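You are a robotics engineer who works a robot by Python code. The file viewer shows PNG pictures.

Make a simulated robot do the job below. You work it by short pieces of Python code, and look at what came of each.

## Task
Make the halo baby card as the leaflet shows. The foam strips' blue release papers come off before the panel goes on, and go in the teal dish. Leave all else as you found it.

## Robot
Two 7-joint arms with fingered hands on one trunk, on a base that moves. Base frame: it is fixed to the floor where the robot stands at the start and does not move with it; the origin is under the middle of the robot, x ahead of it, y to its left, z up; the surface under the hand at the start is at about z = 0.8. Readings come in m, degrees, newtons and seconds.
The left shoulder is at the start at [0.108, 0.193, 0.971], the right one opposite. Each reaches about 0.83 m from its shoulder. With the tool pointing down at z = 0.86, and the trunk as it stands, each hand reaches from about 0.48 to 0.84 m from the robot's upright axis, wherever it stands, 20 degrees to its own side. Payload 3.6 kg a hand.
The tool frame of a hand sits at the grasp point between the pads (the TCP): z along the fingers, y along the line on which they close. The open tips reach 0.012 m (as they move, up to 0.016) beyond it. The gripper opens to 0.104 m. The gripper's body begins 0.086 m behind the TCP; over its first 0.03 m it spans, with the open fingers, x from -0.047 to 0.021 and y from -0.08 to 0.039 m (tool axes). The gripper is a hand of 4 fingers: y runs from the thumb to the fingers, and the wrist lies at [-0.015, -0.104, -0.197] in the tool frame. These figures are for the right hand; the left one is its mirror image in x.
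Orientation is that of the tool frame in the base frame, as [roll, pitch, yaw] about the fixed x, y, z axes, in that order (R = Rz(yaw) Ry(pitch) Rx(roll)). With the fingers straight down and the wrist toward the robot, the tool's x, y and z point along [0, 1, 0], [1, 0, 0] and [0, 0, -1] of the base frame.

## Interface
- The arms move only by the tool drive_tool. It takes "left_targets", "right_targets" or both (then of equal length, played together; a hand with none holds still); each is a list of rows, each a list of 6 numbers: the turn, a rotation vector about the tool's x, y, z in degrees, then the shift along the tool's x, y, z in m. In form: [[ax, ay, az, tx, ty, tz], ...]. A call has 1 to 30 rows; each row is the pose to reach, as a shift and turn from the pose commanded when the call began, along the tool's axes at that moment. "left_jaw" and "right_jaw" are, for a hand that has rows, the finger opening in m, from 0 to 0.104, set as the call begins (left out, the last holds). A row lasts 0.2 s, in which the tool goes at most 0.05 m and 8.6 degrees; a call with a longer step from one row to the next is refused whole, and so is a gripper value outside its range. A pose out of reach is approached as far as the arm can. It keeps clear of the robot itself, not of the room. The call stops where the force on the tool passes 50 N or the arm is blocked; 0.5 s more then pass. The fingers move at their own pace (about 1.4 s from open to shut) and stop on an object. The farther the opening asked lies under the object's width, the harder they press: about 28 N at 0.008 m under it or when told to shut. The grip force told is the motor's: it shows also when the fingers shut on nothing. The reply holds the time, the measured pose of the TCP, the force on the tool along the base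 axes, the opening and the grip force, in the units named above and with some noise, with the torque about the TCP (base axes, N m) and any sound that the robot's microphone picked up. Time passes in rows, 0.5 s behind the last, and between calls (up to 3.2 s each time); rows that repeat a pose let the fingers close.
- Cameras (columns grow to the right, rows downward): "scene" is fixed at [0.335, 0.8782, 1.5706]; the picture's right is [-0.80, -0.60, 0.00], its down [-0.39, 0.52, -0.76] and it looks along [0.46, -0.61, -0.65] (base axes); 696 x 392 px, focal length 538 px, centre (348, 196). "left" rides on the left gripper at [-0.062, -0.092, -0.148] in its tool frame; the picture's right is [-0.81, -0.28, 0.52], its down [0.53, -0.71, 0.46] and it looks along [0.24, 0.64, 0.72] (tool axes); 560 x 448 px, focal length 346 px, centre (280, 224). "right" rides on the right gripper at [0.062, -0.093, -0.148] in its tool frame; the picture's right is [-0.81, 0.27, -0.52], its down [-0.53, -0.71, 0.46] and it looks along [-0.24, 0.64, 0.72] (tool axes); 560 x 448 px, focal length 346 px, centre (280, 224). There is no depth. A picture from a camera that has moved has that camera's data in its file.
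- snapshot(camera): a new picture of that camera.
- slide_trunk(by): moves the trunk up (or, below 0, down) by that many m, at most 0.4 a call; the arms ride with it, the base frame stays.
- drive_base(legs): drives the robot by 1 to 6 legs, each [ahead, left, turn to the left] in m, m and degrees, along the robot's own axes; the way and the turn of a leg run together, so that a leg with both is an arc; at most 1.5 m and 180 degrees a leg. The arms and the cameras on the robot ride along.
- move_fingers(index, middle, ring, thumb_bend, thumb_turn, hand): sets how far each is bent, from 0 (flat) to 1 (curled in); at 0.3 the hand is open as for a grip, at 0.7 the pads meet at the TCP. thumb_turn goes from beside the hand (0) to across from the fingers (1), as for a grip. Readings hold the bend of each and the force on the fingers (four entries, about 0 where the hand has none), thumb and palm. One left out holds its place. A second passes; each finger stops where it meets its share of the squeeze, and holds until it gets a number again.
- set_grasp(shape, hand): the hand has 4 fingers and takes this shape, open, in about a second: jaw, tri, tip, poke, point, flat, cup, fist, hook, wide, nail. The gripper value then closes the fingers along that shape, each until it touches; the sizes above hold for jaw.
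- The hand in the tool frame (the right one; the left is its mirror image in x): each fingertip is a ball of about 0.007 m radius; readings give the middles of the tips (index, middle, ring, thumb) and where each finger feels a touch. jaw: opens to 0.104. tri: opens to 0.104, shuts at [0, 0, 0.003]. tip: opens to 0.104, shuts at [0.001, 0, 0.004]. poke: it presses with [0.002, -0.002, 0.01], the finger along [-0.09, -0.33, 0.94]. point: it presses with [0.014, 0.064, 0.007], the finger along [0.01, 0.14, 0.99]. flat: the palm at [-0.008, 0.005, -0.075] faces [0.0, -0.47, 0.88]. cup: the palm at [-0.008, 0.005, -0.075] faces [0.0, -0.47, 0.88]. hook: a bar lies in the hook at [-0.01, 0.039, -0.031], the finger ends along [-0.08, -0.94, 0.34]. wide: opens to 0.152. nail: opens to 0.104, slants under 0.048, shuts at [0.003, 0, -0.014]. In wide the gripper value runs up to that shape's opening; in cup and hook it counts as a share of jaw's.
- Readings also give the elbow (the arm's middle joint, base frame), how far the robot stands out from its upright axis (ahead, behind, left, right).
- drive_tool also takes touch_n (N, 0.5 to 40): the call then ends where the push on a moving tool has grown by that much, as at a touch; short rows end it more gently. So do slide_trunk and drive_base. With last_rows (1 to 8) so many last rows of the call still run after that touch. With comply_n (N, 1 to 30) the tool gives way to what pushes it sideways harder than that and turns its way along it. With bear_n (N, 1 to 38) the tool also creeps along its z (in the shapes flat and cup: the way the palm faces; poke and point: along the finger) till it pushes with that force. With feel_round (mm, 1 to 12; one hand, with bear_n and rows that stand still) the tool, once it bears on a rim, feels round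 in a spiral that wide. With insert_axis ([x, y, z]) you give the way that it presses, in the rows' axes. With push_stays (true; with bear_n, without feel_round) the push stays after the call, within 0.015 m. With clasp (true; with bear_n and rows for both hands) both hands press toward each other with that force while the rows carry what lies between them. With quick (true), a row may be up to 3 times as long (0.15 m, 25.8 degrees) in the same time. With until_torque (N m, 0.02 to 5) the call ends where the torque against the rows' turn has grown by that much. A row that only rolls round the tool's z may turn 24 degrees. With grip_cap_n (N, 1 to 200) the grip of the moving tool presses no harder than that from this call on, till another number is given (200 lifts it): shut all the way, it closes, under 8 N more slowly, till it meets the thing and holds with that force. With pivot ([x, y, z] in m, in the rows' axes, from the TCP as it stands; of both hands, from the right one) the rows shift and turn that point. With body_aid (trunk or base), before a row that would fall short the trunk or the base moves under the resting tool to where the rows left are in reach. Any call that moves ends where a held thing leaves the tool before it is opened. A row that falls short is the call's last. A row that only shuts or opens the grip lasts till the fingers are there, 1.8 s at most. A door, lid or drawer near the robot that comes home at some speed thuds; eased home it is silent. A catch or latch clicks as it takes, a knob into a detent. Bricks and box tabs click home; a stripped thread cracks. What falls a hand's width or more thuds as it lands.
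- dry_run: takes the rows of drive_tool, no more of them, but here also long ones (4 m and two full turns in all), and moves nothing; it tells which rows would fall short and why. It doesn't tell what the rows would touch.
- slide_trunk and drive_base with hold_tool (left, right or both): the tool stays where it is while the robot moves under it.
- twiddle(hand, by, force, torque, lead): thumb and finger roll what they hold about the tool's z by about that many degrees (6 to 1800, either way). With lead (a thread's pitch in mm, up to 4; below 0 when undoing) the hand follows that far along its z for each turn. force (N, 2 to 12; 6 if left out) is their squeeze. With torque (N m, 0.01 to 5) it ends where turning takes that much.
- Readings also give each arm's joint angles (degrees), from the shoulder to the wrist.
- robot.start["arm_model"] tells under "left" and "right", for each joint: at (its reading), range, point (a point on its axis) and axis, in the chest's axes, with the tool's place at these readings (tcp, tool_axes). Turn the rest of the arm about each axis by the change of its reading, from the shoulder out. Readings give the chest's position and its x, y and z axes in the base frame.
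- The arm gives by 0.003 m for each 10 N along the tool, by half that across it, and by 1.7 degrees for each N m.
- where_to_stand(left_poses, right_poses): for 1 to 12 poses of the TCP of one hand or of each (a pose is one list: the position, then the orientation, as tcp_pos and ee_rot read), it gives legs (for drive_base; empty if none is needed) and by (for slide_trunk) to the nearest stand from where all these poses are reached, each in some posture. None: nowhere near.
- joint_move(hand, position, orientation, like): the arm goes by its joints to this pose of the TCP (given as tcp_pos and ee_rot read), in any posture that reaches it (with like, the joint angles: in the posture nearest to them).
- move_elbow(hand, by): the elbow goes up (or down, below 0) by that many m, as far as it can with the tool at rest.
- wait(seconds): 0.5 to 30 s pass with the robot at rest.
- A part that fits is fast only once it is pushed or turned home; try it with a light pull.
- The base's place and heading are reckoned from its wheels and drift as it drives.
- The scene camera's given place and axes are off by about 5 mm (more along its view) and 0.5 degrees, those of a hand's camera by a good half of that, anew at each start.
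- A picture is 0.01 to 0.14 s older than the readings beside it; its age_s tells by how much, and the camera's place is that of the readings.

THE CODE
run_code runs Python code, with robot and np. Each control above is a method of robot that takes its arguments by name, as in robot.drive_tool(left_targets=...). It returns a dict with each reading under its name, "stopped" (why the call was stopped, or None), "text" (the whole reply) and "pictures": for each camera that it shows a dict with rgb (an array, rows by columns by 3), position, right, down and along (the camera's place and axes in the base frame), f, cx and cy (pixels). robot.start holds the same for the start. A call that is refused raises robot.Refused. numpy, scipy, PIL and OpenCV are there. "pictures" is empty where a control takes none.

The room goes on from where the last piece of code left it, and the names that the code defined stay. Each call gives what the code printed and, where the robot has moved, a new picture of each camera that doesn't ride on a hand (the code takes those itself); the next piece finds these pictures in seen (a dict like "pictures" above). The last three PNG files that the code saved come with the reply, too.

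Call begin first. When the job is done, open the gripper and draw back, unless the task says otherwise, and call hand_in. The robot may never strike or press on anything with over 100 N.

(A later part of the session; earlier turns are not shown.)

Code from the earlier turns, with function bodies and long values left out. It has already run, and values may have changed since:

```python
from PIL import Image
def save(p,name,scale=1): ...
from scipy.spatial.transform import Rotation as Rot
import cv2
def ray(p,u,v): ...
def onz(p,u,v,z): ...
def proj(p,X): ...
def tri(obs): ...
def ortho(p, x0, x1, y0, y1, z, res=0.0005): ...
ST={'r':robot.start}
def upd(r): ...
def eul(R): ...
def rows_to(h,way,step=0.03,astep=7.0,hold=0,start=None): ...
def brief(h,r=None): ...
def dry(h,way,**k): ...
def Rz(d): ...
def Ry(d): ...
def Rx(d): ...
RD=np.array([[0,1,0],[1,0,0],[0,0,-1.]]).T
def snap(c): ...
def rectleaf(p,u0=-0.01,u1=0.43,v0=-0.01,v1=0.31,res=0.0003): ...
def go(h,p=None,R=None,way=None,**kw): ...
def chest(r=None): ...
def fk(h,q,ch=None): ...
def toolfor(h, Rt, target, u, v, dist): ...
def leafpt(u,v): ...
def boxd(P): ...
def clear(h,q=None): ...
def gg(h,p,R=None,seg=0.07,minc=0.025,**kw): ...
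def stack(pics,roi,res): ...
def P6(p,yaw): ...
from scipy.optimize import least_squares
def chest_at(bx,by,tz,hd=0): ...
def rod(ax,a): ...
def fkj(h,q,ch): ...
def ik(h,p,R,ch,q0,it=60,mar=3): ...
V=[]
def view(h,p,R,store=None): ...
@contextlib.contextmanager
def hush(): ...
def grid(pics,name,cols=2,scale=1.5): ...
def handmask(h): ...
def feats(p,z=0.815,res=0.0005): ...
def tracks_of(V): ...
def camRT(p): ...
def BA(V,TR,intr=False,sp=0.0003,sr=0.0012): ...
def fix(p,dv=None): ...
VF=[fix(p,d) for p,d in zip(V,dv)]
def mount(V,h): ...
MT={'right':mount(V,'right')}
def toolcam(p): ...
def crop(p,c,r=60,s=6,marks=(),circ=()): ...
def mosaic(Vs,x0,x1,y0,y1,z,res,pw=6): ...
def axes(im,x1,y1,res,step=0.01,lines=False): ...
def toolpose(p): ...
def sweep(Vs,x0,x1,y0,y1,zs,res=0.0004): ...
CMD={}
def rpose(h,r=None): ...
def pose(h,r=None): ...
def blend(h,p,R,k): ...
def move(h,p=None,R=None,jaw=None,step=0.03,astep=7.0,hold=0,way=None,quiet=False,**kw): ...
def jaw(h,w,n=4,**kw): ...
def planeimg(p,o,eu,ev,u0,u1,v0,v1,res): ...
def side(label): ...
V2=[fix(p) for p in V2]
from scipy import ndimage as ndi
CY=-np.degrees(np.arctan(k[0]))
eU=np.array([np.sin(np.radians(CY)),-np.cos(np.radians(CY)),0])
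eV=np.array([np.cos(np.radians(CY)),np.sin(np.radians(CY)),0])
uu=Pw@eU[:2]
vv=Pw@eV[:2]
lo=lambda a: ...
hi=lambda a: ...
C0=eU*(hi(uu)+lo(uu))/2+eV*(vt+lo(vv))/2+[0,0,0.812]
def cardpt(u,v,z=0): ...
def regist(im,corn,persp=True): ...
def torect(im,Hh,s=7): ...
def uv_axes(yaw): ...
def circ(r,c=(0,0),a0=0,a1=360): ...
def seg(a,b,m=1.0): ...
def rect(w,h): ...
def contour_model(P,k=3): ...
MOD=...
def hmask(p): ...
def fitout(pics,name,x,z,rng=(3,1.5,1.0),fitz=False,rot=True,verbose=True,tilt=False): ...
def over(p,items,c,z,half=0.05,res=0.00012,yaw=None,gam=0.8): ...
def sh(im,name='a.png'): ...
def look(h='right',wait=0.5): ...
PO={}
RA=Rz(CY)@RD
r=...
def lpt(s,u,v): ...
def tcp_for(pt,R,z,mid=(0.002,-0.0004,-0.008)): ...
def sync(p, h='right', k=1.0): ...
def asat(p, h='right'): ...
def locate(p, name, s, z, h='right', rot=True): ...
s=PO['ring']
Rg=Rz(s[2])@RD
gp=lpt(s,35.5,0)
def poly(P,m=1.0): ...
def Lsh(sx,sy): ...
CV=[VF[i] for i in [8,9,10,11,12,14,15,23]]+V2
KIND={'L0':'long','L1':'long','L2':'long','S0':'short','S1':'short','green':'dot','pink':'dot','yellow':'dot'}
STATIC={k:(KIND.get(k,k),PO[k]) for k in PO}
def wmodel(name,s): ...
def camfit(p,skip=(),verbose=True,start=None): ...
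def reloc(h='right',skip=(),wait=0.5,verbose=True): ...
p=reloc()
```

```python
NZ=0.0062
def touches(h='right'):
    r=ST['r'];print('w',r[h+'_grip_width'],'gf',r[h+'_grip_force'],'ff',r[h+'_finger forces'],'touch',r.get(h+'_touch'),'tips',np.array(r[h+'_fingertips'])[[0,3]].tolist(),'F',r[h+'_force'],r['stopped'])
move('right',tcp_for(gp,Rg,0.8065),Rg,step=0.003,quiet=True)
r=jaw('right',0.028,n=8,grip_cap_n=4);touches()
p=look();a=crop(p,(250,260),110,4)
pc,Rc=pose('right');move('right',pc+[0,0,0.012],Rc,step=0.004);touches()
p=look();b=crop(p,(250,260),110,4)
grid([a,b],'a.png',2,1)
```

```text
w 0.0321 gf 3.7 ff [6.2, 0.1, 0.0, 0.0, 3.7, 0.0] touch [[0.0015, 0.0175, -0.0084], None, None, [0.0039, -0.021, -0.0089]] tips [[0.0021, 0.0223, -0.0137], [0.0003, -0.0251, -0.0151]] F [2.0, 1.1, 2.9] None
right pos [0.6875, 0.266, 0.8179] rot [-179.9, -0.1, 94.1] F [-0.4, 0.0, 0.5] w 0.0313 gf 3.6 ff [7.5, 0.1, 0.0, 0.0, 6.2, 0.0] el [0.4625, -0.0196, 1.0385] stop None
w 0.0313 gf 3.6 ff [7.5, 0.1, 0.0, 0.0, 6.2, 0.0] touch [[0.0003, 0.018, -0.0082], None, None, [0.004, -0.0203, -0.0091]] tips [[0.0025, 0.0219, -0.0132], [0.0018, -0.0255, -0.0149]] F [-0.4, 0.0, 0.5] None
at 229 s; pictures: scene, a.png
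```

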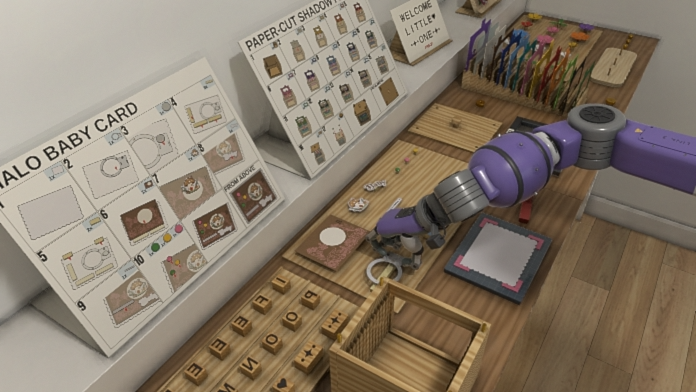

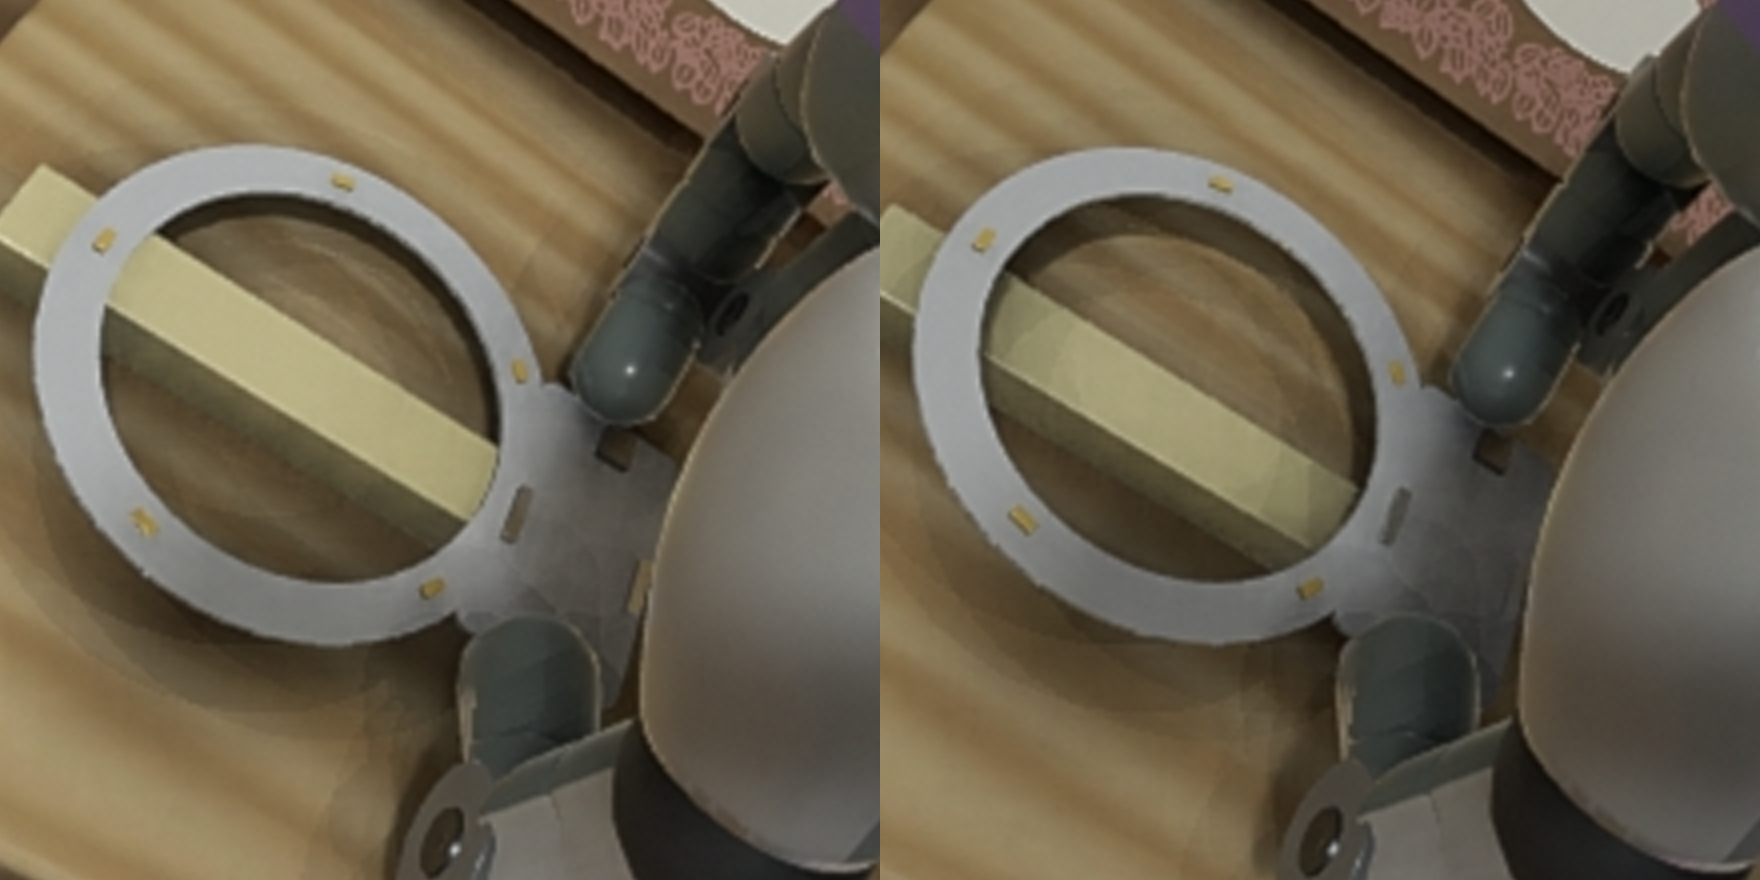

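```python
del STATIC['ring']
CY=4.05;C0=np.array([0.5375,0.11735,0.812]);eU,eV=uv_axes(CY)
def frameT(s):
    a,b=uv_axes(s[2]);T=np.eye(4)
    if len(s)>4: a=a+[0,0,s[4]];b=b+[0,0,s[5]]
    a/=np.linalg.norm(a);b-=a*(a@b);b/=np.linalg.norm(b);T[:3,:3]=np.stack([a,b,np.cross(a,b)],1);T[:3,3]=[s[0],s[1],s[3]];return T
def T4(p,R):
    T=np.eye(4);T[:3,:3]=R;T[:3,3]=p;return T
def inhand(p,name,guess,h='right',**k):
    # guess: the part's frame in the tool frame
    Tt=T4(*pose(h));G=Tt@guess;yaw=np.degrees(np.arctan2(G[1,1],G[0,1]))
    s=fitout(asat(p,h),name,[G[0,3],G[1,3],yaw],G[2,3],**k);return np.linalg.inv(Tt)@frameT(s),s
G0=np.linalg.inv(T4(tcp_for(gp,Rg,0.8075),Rg))@frameT(PO['ring'])
move('right',pose('right')[0]+[0,0,0.04],None,step=0.01)
p=look();G,s=inhand(p,'ring',G0,tilt=True,fitz=True);print(G)
G,s=inhand(p,'ring',G0,tilt=True);print(G)
def tool_for(G,s,dz=0,level=True):
    T=frameT(s);T[2,3]+=dz;Tt=T@np.linalg.inv(G);return Tt[:3,3],Tt[:3,:3]
def cardpose(u,v,yaw,z): 
    q=cardpt(u,v);return np.array([q[0],q[1],CY+yaw,z])
TG={'ring':cardpose(11,9,0,0.8133)}
pt,Rt=tool_for(G,TG['ring'],0.02);print(pt,eul(Rt))
gg('right',pt+[0,0,0.03],Rt,step=0.02);move('right',pt,Rt,step=0.01)
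p=reloc();G2,s=inhand(p,'ring',G,tilt=True);print(G2);touches()
sh(over(p,[('ring',s)],s,s[3],half=0.06))
```

```text
right pos [0.688, 0.2649, 0.8593] rot [-179.9, -0.1, 94.1] F [0.1, -1.3, -0.8] w 0.0313 gf 4.2 ff [7.6, 0.0, 0.0, 0.0, 6.5, 0.0] el [0.4621, -0.0205, 1.0595] stop None
fit ring [ 0.6851  0.3027  3.8116  0.8662 -0.0054 -0.0057] n 329 med 0.23
[[-1.     -0.0048 -0.0049  0.0375]
 [-0.0048  1.      0.0051  0.0001]
 [ 0.0049  0.0051 -1.     -0.0074]
 [ 0.      0.      0.      1.    ]]
fit ring [ 0.6843  0.3027  3.7147  0.8676 -0.0065 -0.0241] n 325 med 0.31
[[-1.     -0.0064 -0.0061  0.0376]
 [-0.0065  0.9997  0.0235 -0.0007]
 [ 0.0059  0.0235 -0.9997 -0.0088]
 [ 0.      0.      0.      1.    ]]
[0.5511 0.0696 0.8247] [178.654    0.349   94.4166]
right pos [0.5514, 0.0683, 0.856] rot [178.6, 0.2, 94.7] F [-0.2, -0.9, 1.0] w 0.0313 gf 4.7 ff [7.9, 0.1, 0.0, 0.0, 6.8, 0.0] el [0.3445, -0.2215, 1.0574] stop None
clear 0.254
right pos [0.5513, 0.0683, 0.826] rot [178.8, 0.3, 94.6] F [0.3, -0.3, 0.8] w 0.0313 gf 4.2 ff [8.0, 0.0, 0.0, 0.1, 6.6, 0.1] el [0.3426, -0.2238, 1.0482] stop None
camfit n 1041 d [-0.18 -0.86 -2.39  0.87 -0.41  0.93] sd [0.1  0.19 0.15] tool [0.5518 0.0684 0.8253] cmd [0.5512 0.0692 0.8251]
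fit ring [ 0.5479  0.106   5.7323  0.8339 -0.0064 -0.0023] n 313 med 0.27
[[-0.9997  0.0213 -0.0116  0.0377]
 [ 0.021   0.9995  0.0243 -0.0007]
 [ 0.0121  0.0241 -0.9996 -0.0088]
 [ 0.      0.      0.      1.    ]]
w 0.0313 gf 3.8 ff [7.9, 0.1, 0.0, 0.1, 6.7, 0.1] touch [[-0.0002, 0.0182, -0.0085], None, None, [0.0034, -0.0196, -0.009]] tips [[0.0025, 0.0219, -0.0132], [0.0018, -0.0255, -0.0149]] F [0.7, -0.2, -0.1] None
at 237 s; pictures: scene, a.png
```

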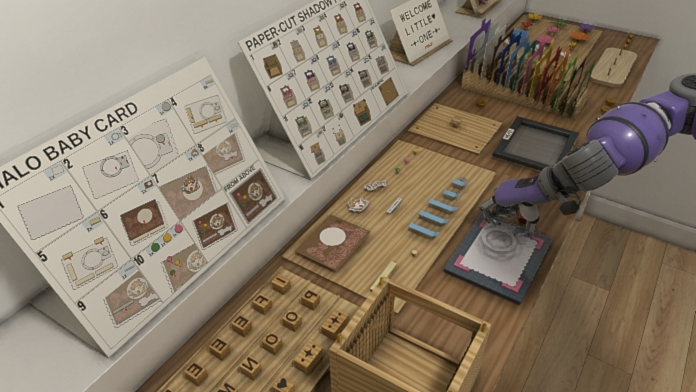

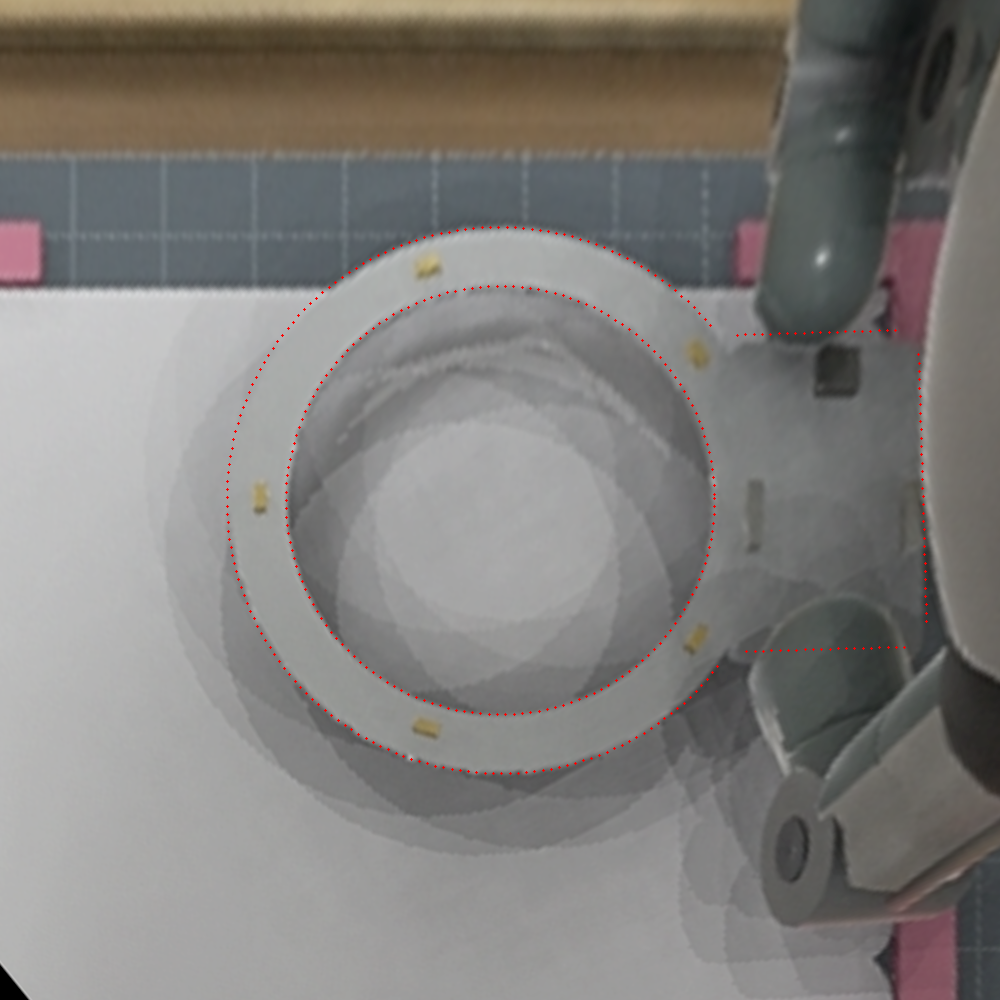

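```python
pt,Rt=tool_for(G,TG['ring'],0.005);move('right',pt,Rt,step=0.005,quiet=True)
p=reloc()
def fz(h='right',t=1.0):
    r=upd(robot.wait(seconds=t));return r[h+'_force'][2]
def settle_down(pt,Rt,z0,z1,h='right',thr=1.2,dz=0.0005):
    move(h,[pt[0],pt[1],z0],Rt,step=0.003,quiet=True);f0=fz(h,1.5)
    z=z0
    while z>z1+1e-6:
        z-=dz;move(h,[pt[0],pt[1],z],Rt,quiet=True);f=fz(h)-f0;print('z %.4f f %.1f'%(z,f),ST['r'][h+'_finger forces'])
        if f>thr: break
    return z
pt,Rt=tool_for(G,TG['ring'],0.0);print(pt)
z=settle_down(pt,Rt,pt[2]+0.003,pt[2]);touches()
p=reloc();sh(over(p,[('ring',TG['ring'])],TG['ring'],0.8145,half=0.06))
```

```text
camfit n 1007 d [-0.2  -0.23 -0.45  0.3  -0.26 -1.1 ] sd [0.08 0.17 0.13] tool [0.5515 0.0708 0.8091] cmd [0.5511 0.0696 0.8097]
[0.5511 0.0696 0.8047]
z 0.8072 f -0.3 [8.1, 0.0, 0.0, 0.0, 6.9, 0.1]
z 0.8067 f 1.0 [8.1, 0.0, 0.0, 0.1, 6.8, 0.0]
z 0.8062 f -1.7 [8.1, 0.0, 0.1, 0.0, 6.8, 0.0]
z 0.8057 f 2.2 [9.5, 0.1, 0.0, 0.1, 8.0, 0.0]
w 0.031 gf 4.4 ff [9.5, 0.1, 0.0, 0.1, 8.0, 0.0] touch [[0.0006, 0.0179, -0.0079], None, None, [0.0041, -0.0206, -0.0096]] tips [[0.0025, 0.0219, -0.0132], [0.0018, -0.0255, -0.0149]] F [0.1, 0.4, 2.5] None
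camfit n 1015 d [ 0.11  0.77 -1.73 -0.5   1.89  0.59] sd [0.08 0.17 0.13] tool [0.5509 0.0698 0.8062] cmd [0.5511 0.0696 0.8057]
at 247 s; pictures: scene, a.png
```

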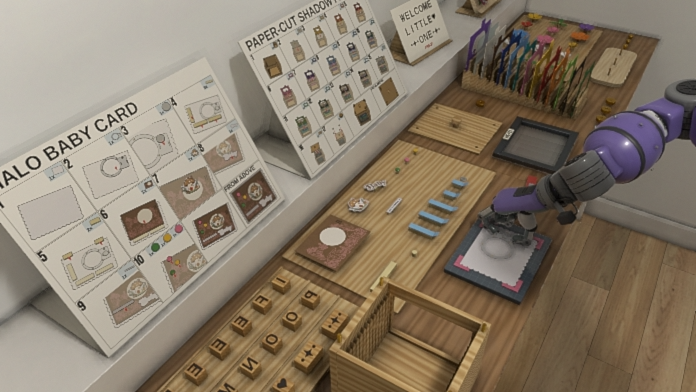

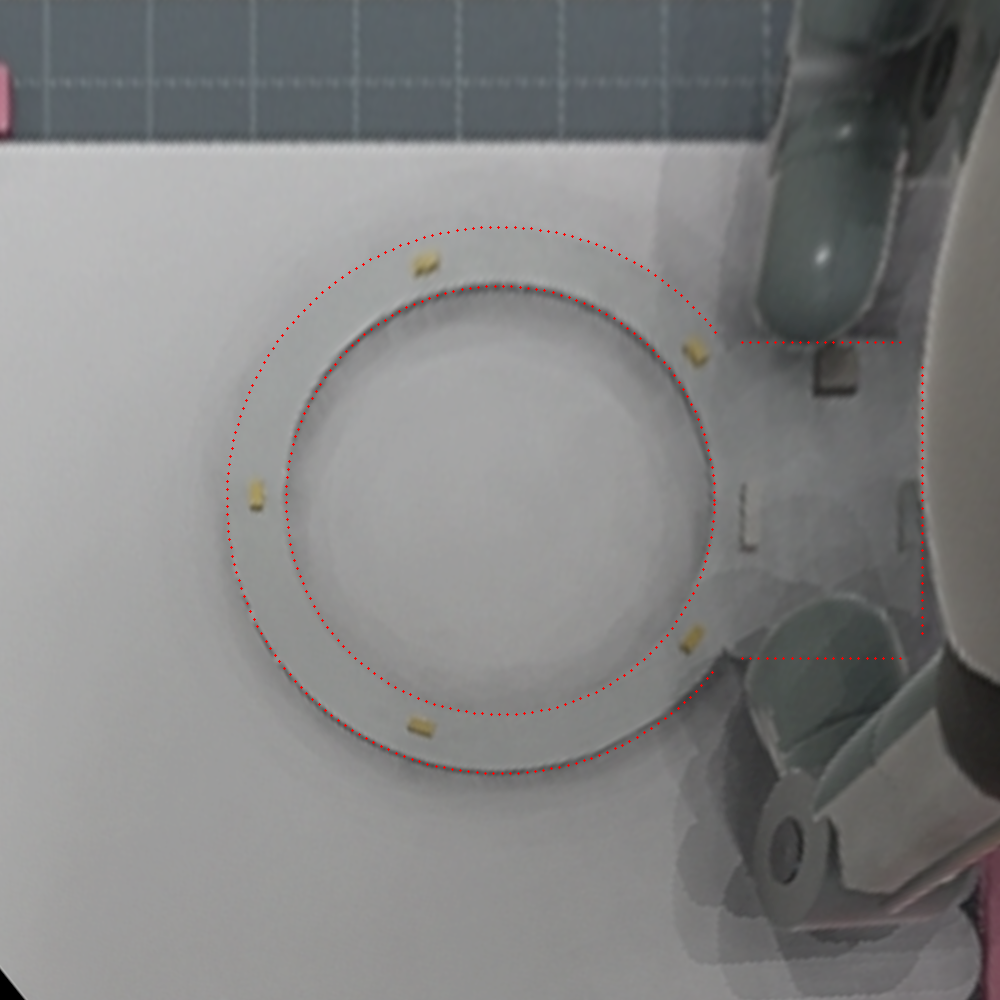

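```python
def rel(h,d,step=0.005,**k):
    pc,Rc=pose(h);return move(h,pc+np.array(d),Rc,step=step,quiet=True,**k)
rel('right',[0,0,0.0004])
jaw('right',0.043,n=6);touches()
rel('right',[0,0,0.025])
p=reloc()
def rep(s):
    d=np.array([s[0],s[1],0])-C0;return 'u %.1f v %.1f yaw %.1f'%(d@eU*1000,d@eV*1000,s[2]-CY)
s=fitout(p,'ring',TG['ring'][:3],0.8133);print(rep(s))
sh(over(p,[('ring',TG['ring'])],TG['ring'],0.8133,half=0.06))
```

```text
w 0.0436 gf 0.0 ff [0.0, 0.0, 0.1, 0.1, 2.6, 0.1] touch [None, None, None, [-0.0032, -0.0263, -0.0065]] tips [[0.0013, 0.0288, -0.0135], [0.0005, -0.0317, -0.0147]] F [0.6, 0.0, 2.4] None
camfit n 1143 d [ 0.15 -0.21 -1.68  1.22 -0.09  0.78] sd [0.1  0.19 0.16] tool [0.5514 0.0693 0.8312] cmd [0.551  0.0694 0.8312]
fit ring [0.5458 0.1074 3.0682 0.8133] n 351 med 0.24
u 10.5 v 7.5 yaw -1.0
at 251 s; pictures: scene, a.png
```

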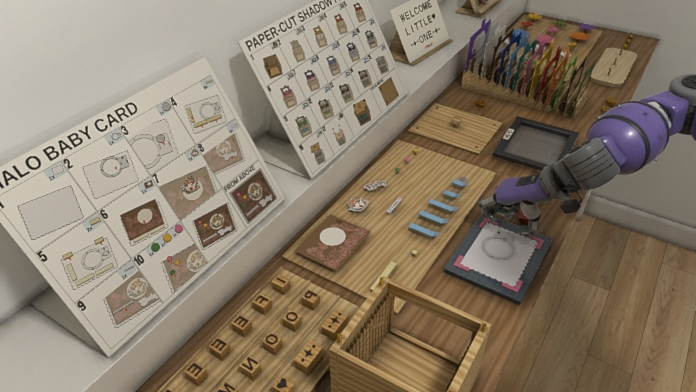

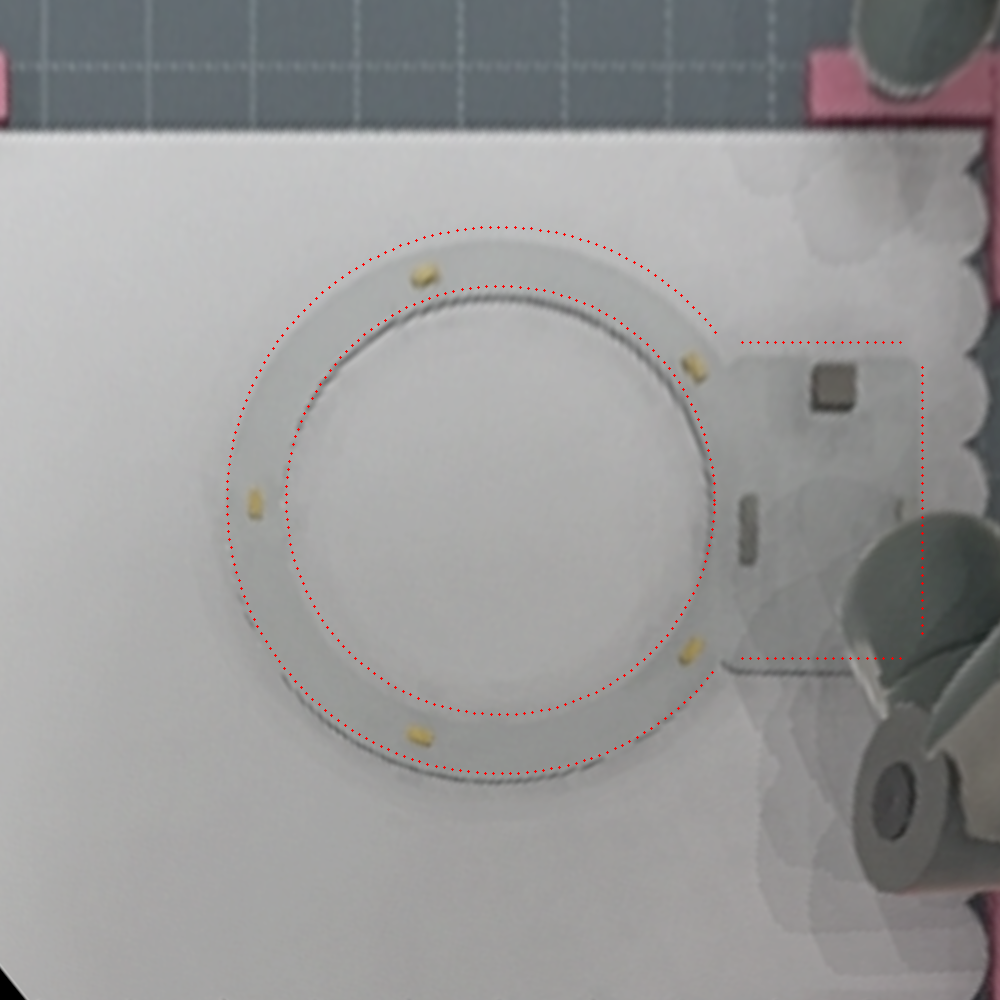

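```python
pc,Rc=pose('right');Rn=Rc
def cxy(u,v,z): 
    q=cardpt(u,v);q[2]=z;return q
move('right',cxy(44.5,12.3,0.8095),Rn,step=0.006,quiet=True);p=reloc()
move('right',cxy(44.5,12.3,0.8069),Rn,step=0.002,quiet=True);p=reloc();touches()
for v in [13.5,14.5,15.2]:
    move('right',cxy(44.5,v,0.8069),Rn,step=0.001,quiet=True);p=look();touches();p=camfit(p);s=fitout(p,'ring',s[:3],0.8133);print(rep(s))
    if ST['r']['right_finger forces'][4]>2: break
sh(over(p,[('ring',TG['ring'])],TG['ring'],0.8133,half=0.06))
```

```text
camfit n 1003 d [-0.41  1.18 -1.23  0.    1.05  1.03] sd [0.08 0.17 0.14] tool [0.5536 0.0738 0.8086] cmd [0.5529 0.0738 0.8095]
camfit n 1006 d [-0.7  -0.37 -1.69  0.8  -0.71  0.09] sd [0.08 0.17 0.13] tool [0.5522 0.0739 0.8071] cmd [0.5529 0.0738 0.8069]
w 0.0426 gf 0.1 ff [0.0, 0.0, 0.0, 0.0, 0.0, 0.0] touch None tips [[0.0009, 0.029, -0.0132], [0.0009, -0.0298, -0.0148]] F [0.0, 0.1, 0.0] None
w 0.0432 gf 0.0 ff [0.0, 0.0, 0.1, 0.0, 0.6, 0.1] touch [None, None, None, [-0.0024, -0.0241, -0.0063]] tips [[0.0009, 0.029, -0.0132], [0.0009, -0.0298, -0.0148]] F [-0.7, 0.3, -0.1] None
camfit n 988 d [ 0.48 -0.96 -1.72  0.3   0.64  0.78] sd [0.08 0.17 0.13] tool [0.5531 0.0737 0.807 ] cmd [0.5541 0.0739 0.8069]
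fit ring [0.5459 0.1076 2.9507 0.8133] n 322 med 0.30
u 10.4 v 7.7 yaw -1.1
w 0.0426 gf 0.1 ff [0.0, 0.1, 0.1, 0.1, 1.9, 0.0] touch [None, None, None, [-0.001, -0.025, -0.0072]] tips [[0.0009, 0.029, -0.0132], [0.0016, -0.0306, -0.0152]] F [-2.0, -0.1, 0.5] None
camfit n 986 d [ 0.92 -1.43 -0.99  0.26  0.3   0.71] sd [0.08 0.17 0.13] tool [0.5536 0.0741 0.807 ] cmd [0.5551 0.074  0.8069]
fit ring [0.5459 0.1076 2.9504 0.8133] n 323 med 0.26
u 10.3 v 7.7 yaw -1.1
w 0.043 gf 0.0 ff [0.0, 0.0, 0.1, 0.0, 4.3, 0.0] touch [None, None, None, [-0.0013, -0.0256, -0.007]] tips [[0.0009, 0.029, -0.0132], [0.0016, -0.0306, -0.0152]] F [-4.8, -1.1, 0.3] None
camfit n 991 d [ 0.91 -1.47 -0.96  0.25  0.3   0.75] sd [0.08 0.17 0.13] tool [0.5536 0.0739 0.807 ] cmd [0.5558 0.074  0.8069]
fit ring [0.5459 0.1076 2.96   0.8133] n 320 med 0.36
u 10.3 v 7.7 yaw -1.1
at 257 s; pictures: scene, a.png
```

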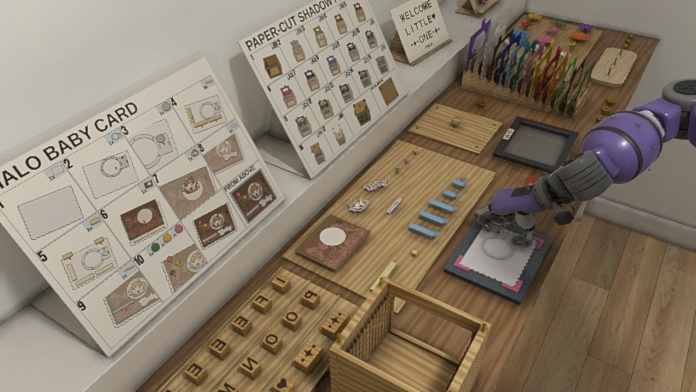

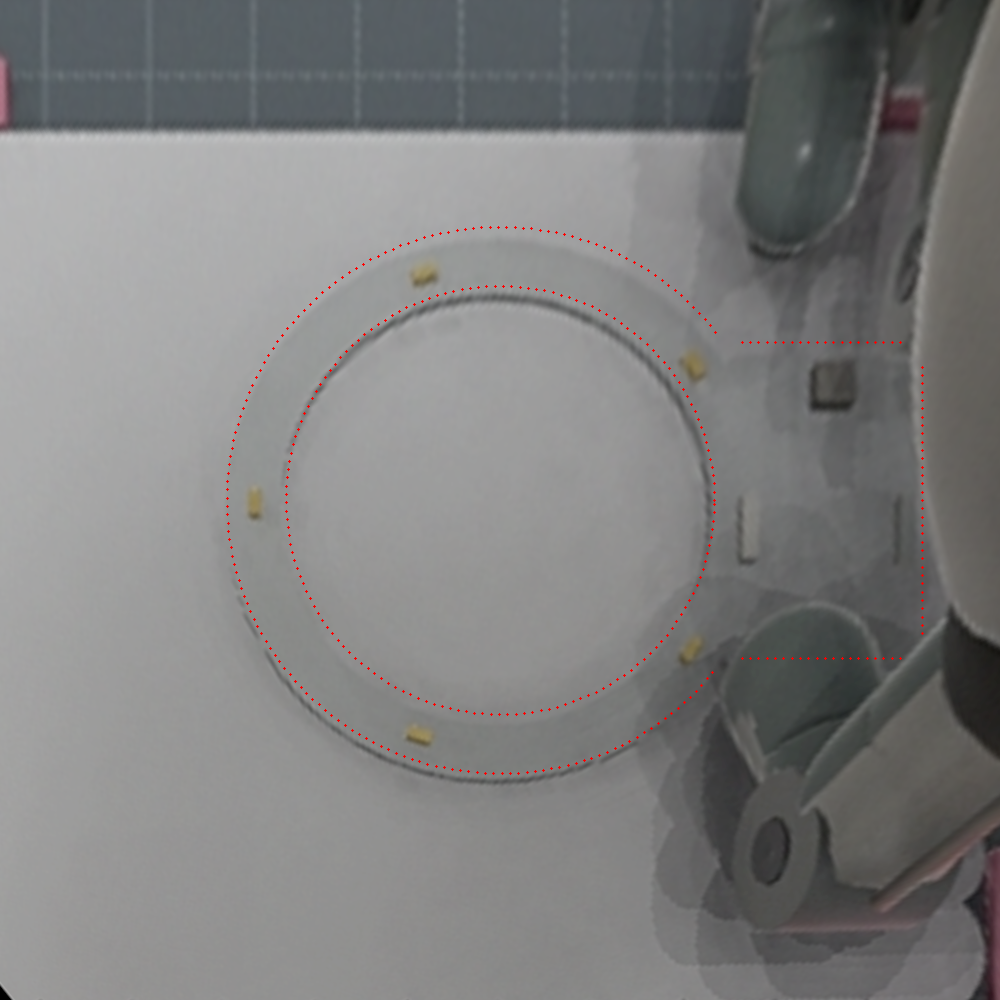

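```python
move('right',cxy(44.5,12.3,0.8071),Rn,step=0.001,quiet=True);rel('right',[0,0,0.012])
RING=s.copy();STATIC['ring']=('ring',RING);print(rep(RING))
jaw('right',0.046)
gp=lpt(RING,0,0);move('right',tcp_for(gp,Rn,0.812),Rn,step=0.01,quiet=True);p=reloc()
def press(h,f,n=8,**k):
    r=upd(robot.drive_tool(**{h+'_targets':[[0,0,0,0,0,0]]*n},bear_n=f,**k));CMD.pop(h,None);touches(h);print(r[h+'_tcp_pos'],[l for l in r['text'].split('\n') if 'sound' in l.lower() or 'click' in l.lower()]);return r
move('right',tcp_for(gp,Rn,0.8082),Rn,step=0.002,quiet=True)
r=press('right',8,10);p=look(wait=0);a=crop(p,(270,270),110,4)
print(r['text'][:200])
rel('right',[0,0,0.03]);p=reloc();s=fitout(p,'ring',RING[:3],0.8133);print(rep(s))
grid([a,crop(p,(270,300),110,4)],'a.png',2,1)
```

```text
u 10.3 v 7.7 yaw -1.1
camfit n 1225 d [ 0.41  0.12 -0.57 -0.23 -0.59 -1.24] sd [0.08 0.15 0.13] tool [0.5457 0.1047 0.8122] cmd [0.5465 0.105  0.8118]
w 0.046 gf 0.1 ff [0.1, 0.1, 0.1, 0.0, 8.0, 0.1] touch [None, None, None, [-0.0032, -0.0254, -0.0076]] tips [[0.0007, 0.0299, -0.0128], [0.001, -0.0308, -0.0157]] F [-2.3, -2.0, 8.5] None
[0.5458, 0.1055, 0.8073] []
clock: 264.8
left_tcp_pos: [0.2993, 0.8598, 1.0808]
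left_ee_rot: [179.7, -0.2, 145.0]
left_force: [0.4, 0.1, 0.7]
left_mean force: [-0.03, -0.06, -0.04]
left_torque: [0.0, 0.04, -0.01]
left_grip_width
camfit n 1436 d [ 0.73 -1.43 -0.98 -0.11 -0.33  0.34] sd [0.09 0.16 0.15] tool [0.5464 0.1062 0.8346] cmd [0.5459 0.1058 0.8364]
fit ring [0.5457 0.1075 2.9843 0.8133] n 257 med 0.19
u 10.4 v 7.5 yaw -1.1
at 267 s; pictures: scene, a.png
```

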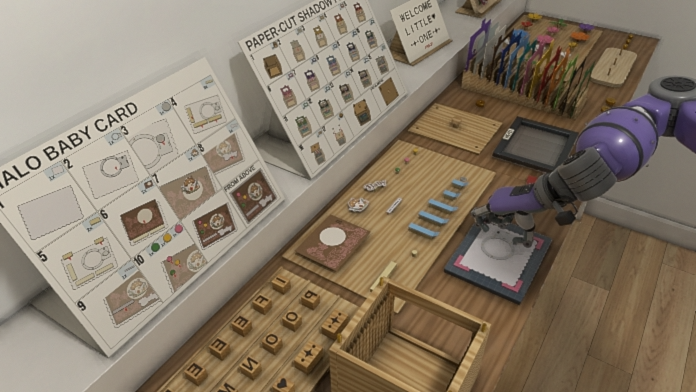

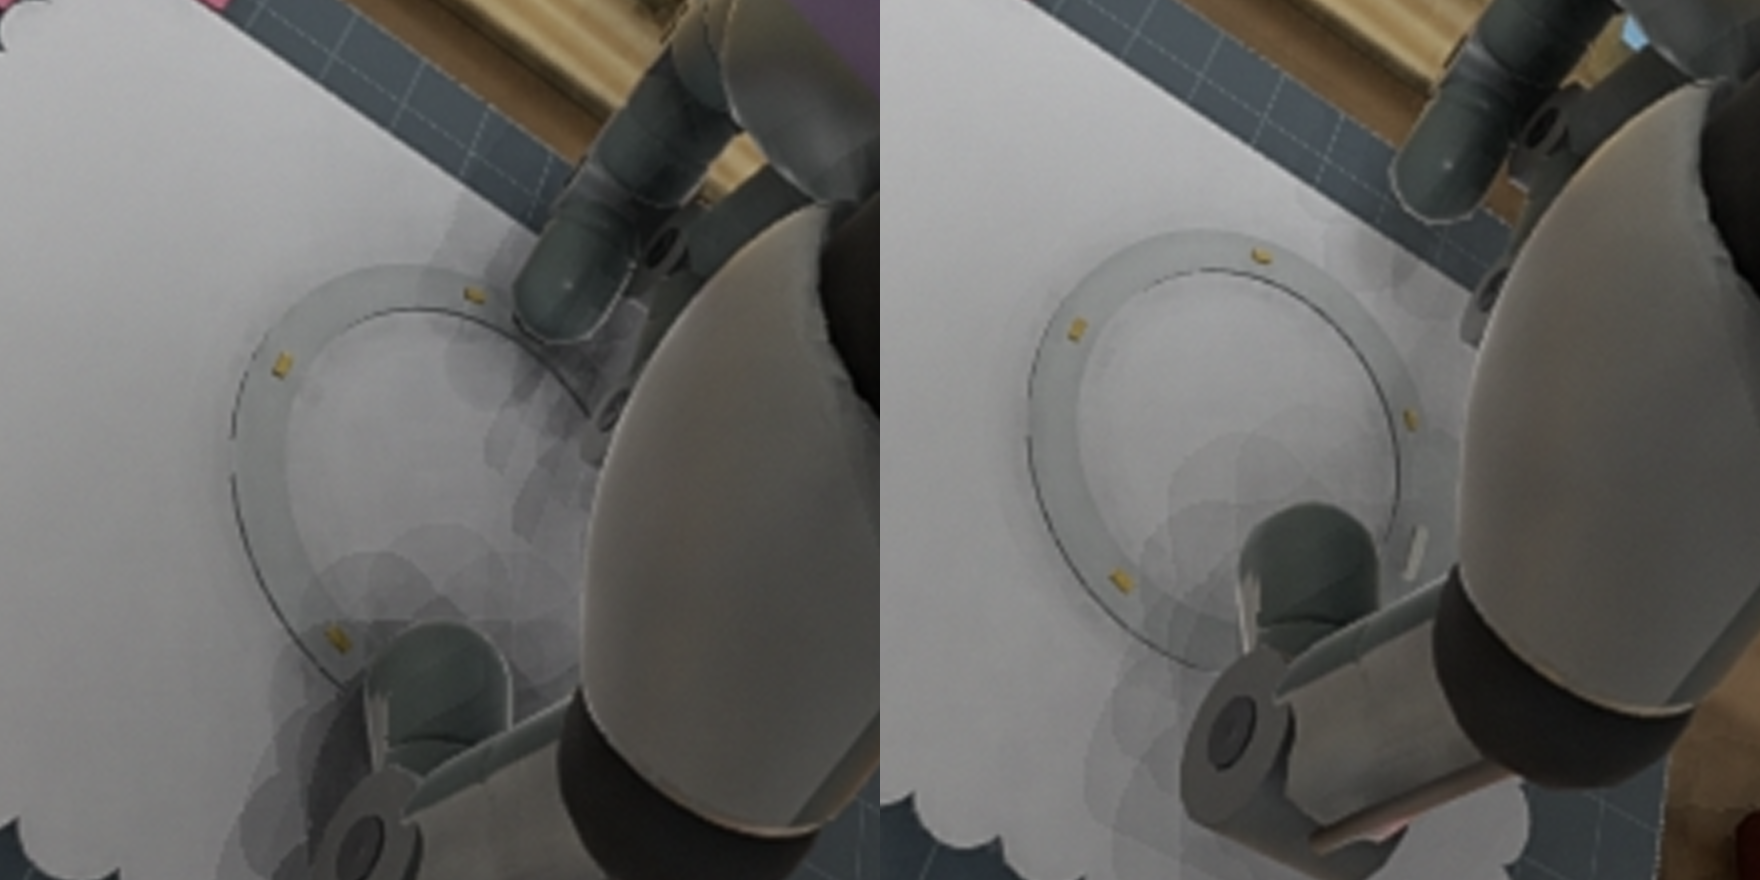

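```python
def RT(yaw,tilt=0): return Rz(yaw)@RD@Rx(-tilt)
hp=lpt(RING,39.6,-3);hp[2]=0.8133
HV=[]
jaw('right',0.026)
with hush():
  for yaw,off in [(4,(-0.0,-0.045)),(45,(0.035,-0.025)),(94,(0.045,0.0)),(-20,(-0.01,-0.04))]:
    if gg('right',hp+[off[0],off[1],0.035],RT(yaw),seg=0.1): HV.append(reloc())
ims=[]
a_,b_=uv_axes(RING[2])
for p in HV:
    im=planeimg(p,hp,a_,-b_,-0.02,0.02,-0.025,0.02,0.00006);im=np.clip((im.astype(float)-im.min())*255/(im.max()-im.min()),0,255).astype(np.uint8)
    for u in range(-20,21,5):
        for v in range(-25,21,5): cv2.drawMarker(im,(int((u+20)/0.06),int((v+25)/0.06)),(255,0,0),cv2.MARKER_CROSS,6,1)
    ims.append(im);print((p['position']-hp)@a_,(p['position']-hp)@b_,(p['position']-hp)[2])
grid(ims,'a.png',2,1)
```

```text
-0.014163951081022549 -0.0967358123104849 0.18300981519469017
0.047270230461196834 -0.07826610567460024 0.182283441298147
0.09837156723232907 -0.011386198896895952 0.1823355634785565
-0.05378790324865772 -0.07448602450673239 0.18277331672507813
at 284 s; pictures: scene, a.png
```

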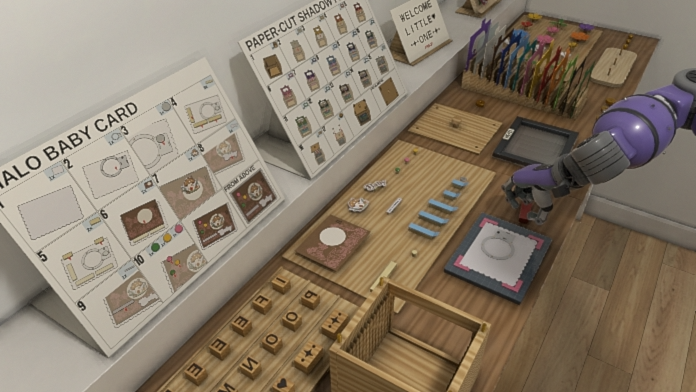

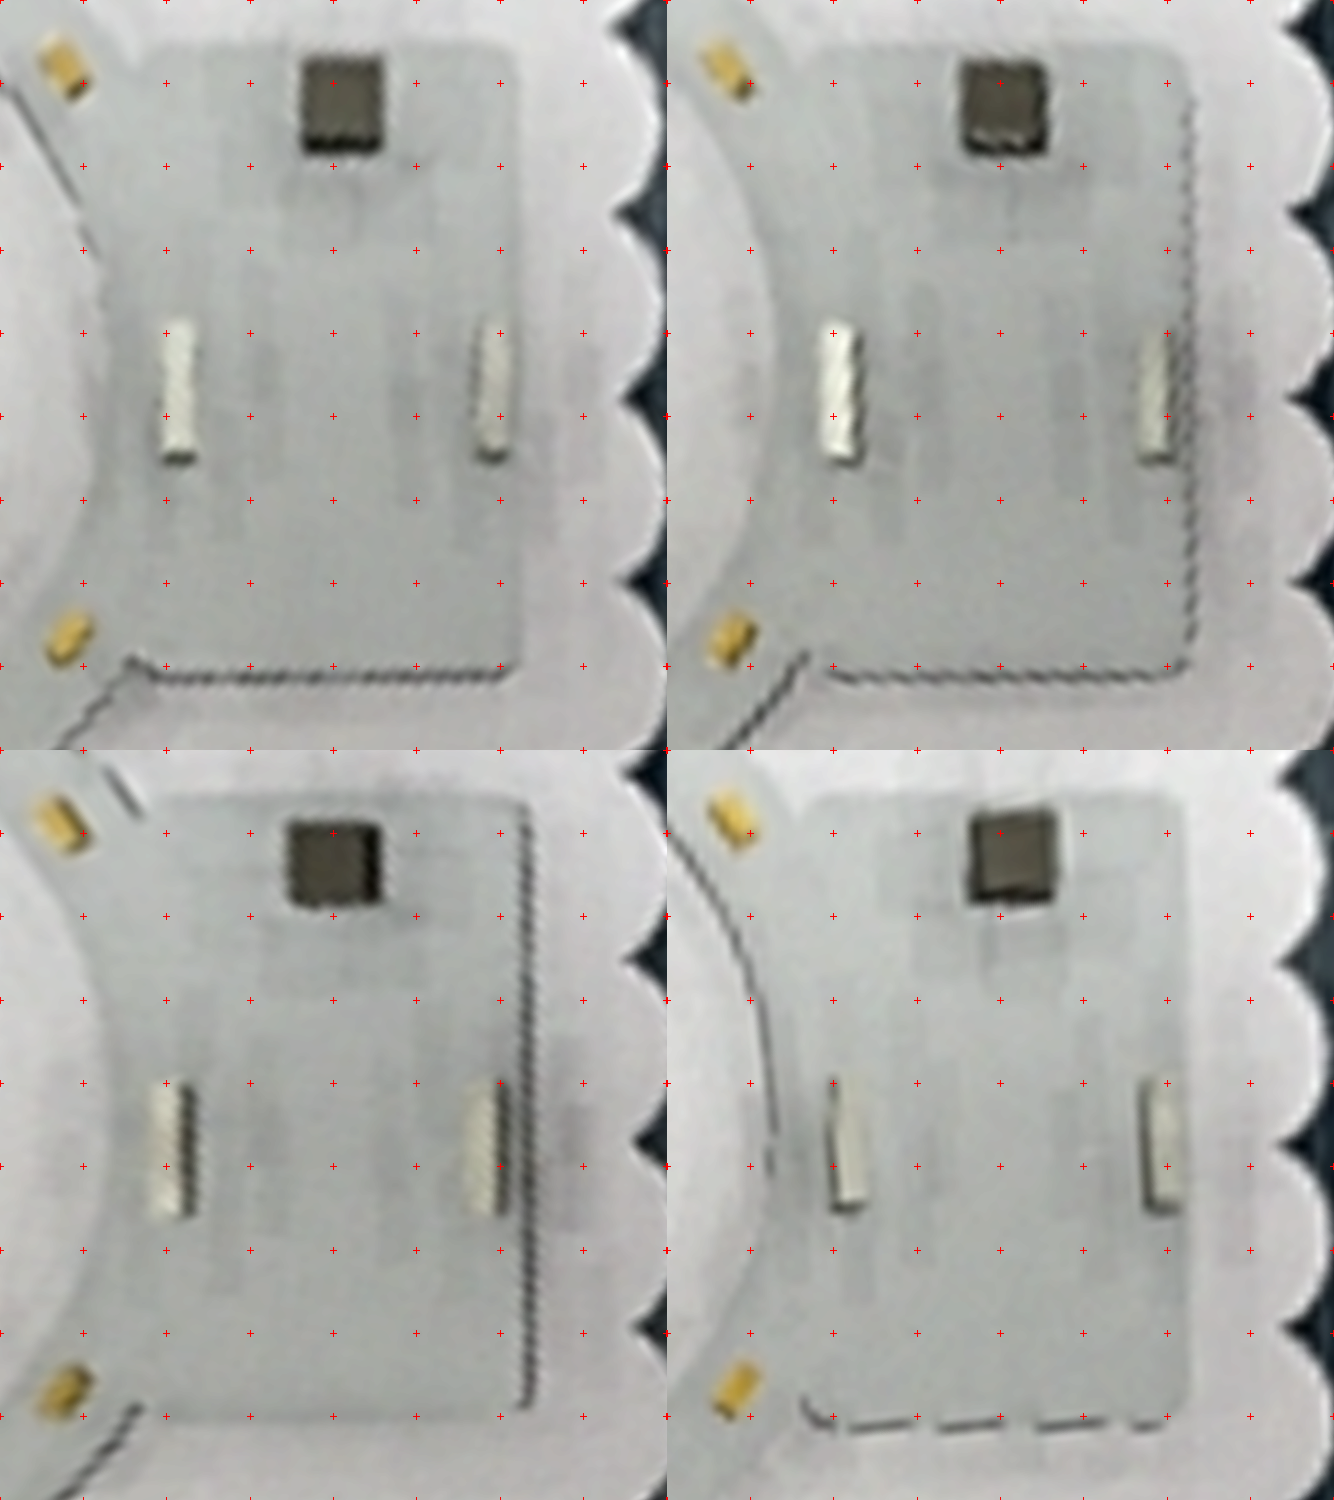

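```python
HP=lpt(RING,39.7,-2.0);HP[2]=0.8133
s=PO['coin'];Rg=RT(4,1.5);gp=np.array([s[0],s[1],0])
MID=(0.0025,-0.0007,-0.007)
gg('right',pose('right')[0]+[0,0,0.02],Rg)
gg('right',tcp_for(gp,Rg,0.86,MID),Rg,seg=0.12)
jaw('right',0.024)
move('right',tcp_for(gp,Rg,0.815,MID),Rg,step=0.012,quiet=True);p=reloc()
s=fitout(p,'coin',s[:3],0.8072,rot=False);gp=np.array([s[0],s[1],0])
move('right',tcp_for(gp,Rg,0.8025,MID),Rg,step=0.004,quiet=True);p=reloc();s=fitout(p,'coin',s[:3],0.8072,rot=False)
move('right',tcp_for(gp,Rg,0.8005,MID),Rg,step=0.002,quiet=True);p=reloc();touches()
sh(crop(p,(270,270),80,6))
```

```text
right pos [0.5356, 0.0274, 0.8682] rot [178.5, 0.2, 94.1] F [-0.7, -0.5, 0.7] w 0.0258 gf 0.1 ff [0.0, 0.0, 0.0, 0.1, 0.0, 0.1] el [0.2983, -0.2534, 1.0699] stop None
clear 0.298
right pos [0.7049, -0.0588, 0.8589] rot [178.8, 0.0, 94.2] F [-0.3, 0.4, 0.0] w 0.0259 gf 0.0 ff [0.1, 0.0, 0.0, 0.0, 0.0, 0.0] el [0.3446, -0.2233, 1.0588] stop None
clear 0.385
camfit n 424 d [-0.16 -0.    0.05 -0.28  0.27 -0.18] sd [0.15 0.19 0.2 ] tool [ 0.7075 -0.059   0.8141] cmd [ 0.7073 -0.0581  0.8148]
fit coin [ 0.7043 -0.0539  4.      0.8072] n 18 med 0.29
camfit n 423 d [-0.43  0.24  0.86 -0.33 -0.09  0.56] sd [0.14 0.18 0.19] tool [ 0.705  -0.0564  0.8031] cmd [ 0.7054 -0.0563  0.8025]
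fit coin [ 0.7044 -0.055   4.      0.8072] n 18 med 0.12
camfit n 406 d [-0.23 -0.17 -0.21  0.81  0.62 -0.52] sd [0.13 0.18 0.19] tool [ 0.7064 -0.0565  0.8008] cmd [ 0.7054 -0.0563  0.8005]
w 0.0248 gf 0.1 ff [0.1, 0.0, 0.0, 0.1, 0.1, 0.0] touch None tips [[0.004, 0.019, -0.0145], [0.0022, -0.0199, -0.0154]] F [-0.1, 0.3, 0.7] None
at 294 s; pictures: scene, a.png
```

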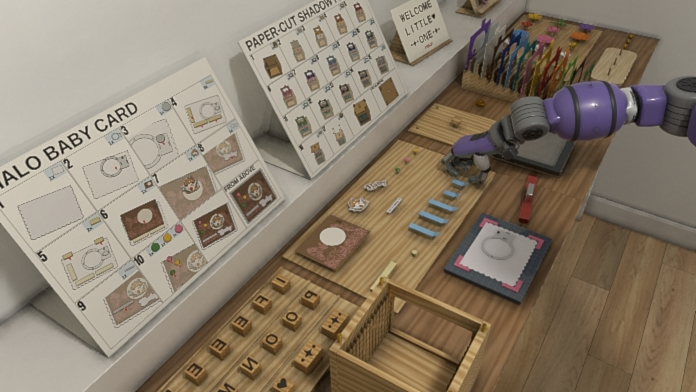

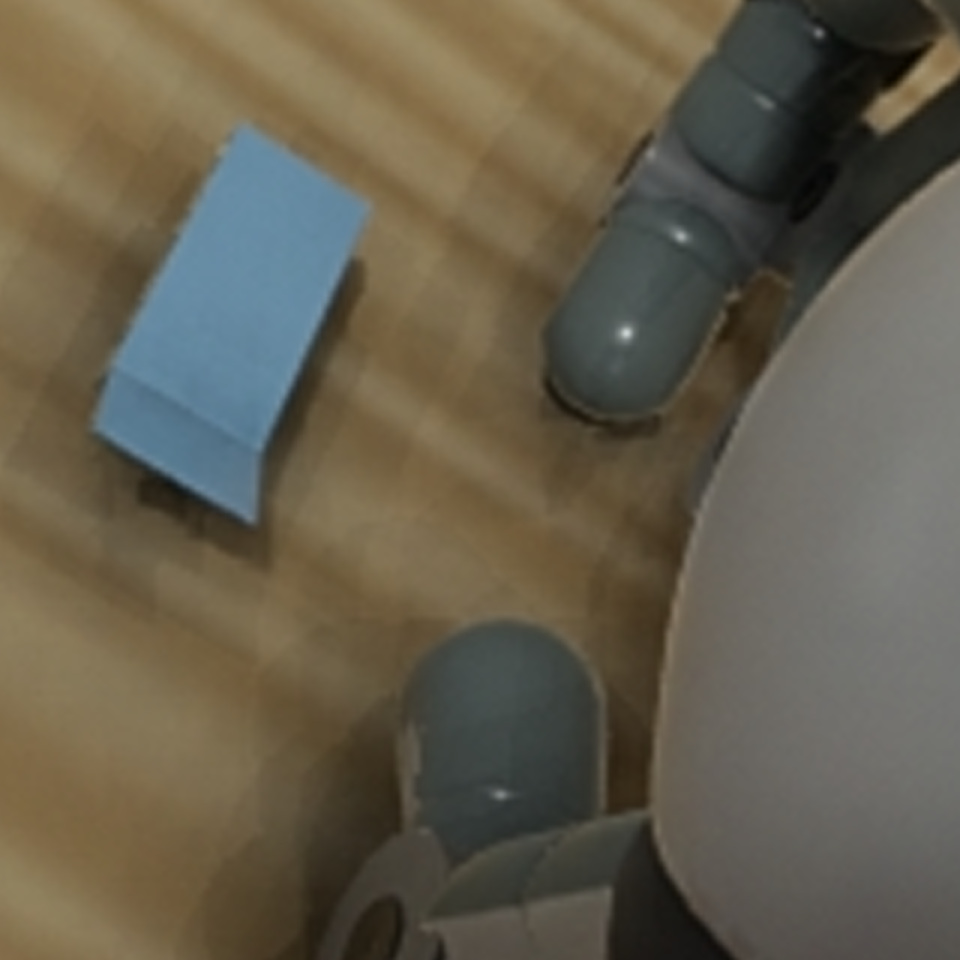

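```python
a=p
rel('right',[0,0,0.06],step=0.015)
gg('right',[0.69,-0.10,0.88],RT(4));p=look();save(p,'a.png',2);save(a,'b.png',2);save(snap('scene'),'c.png',2.5)
```

```text
right pos [0.6898, -0.0997, 0.879] rot [179.8, -0.3, 93.8] F [0.9, 0.1, 0.2] w 0.0248 gf 0.0 ff [0.0, 0.0, 0.0, 0.0, 0.0, 0.0] el [0.3246, -0.2399, 1.0728] stop None
clear 0.425
at 296 s; pictures: scene, a.png, b.png, c.png
```

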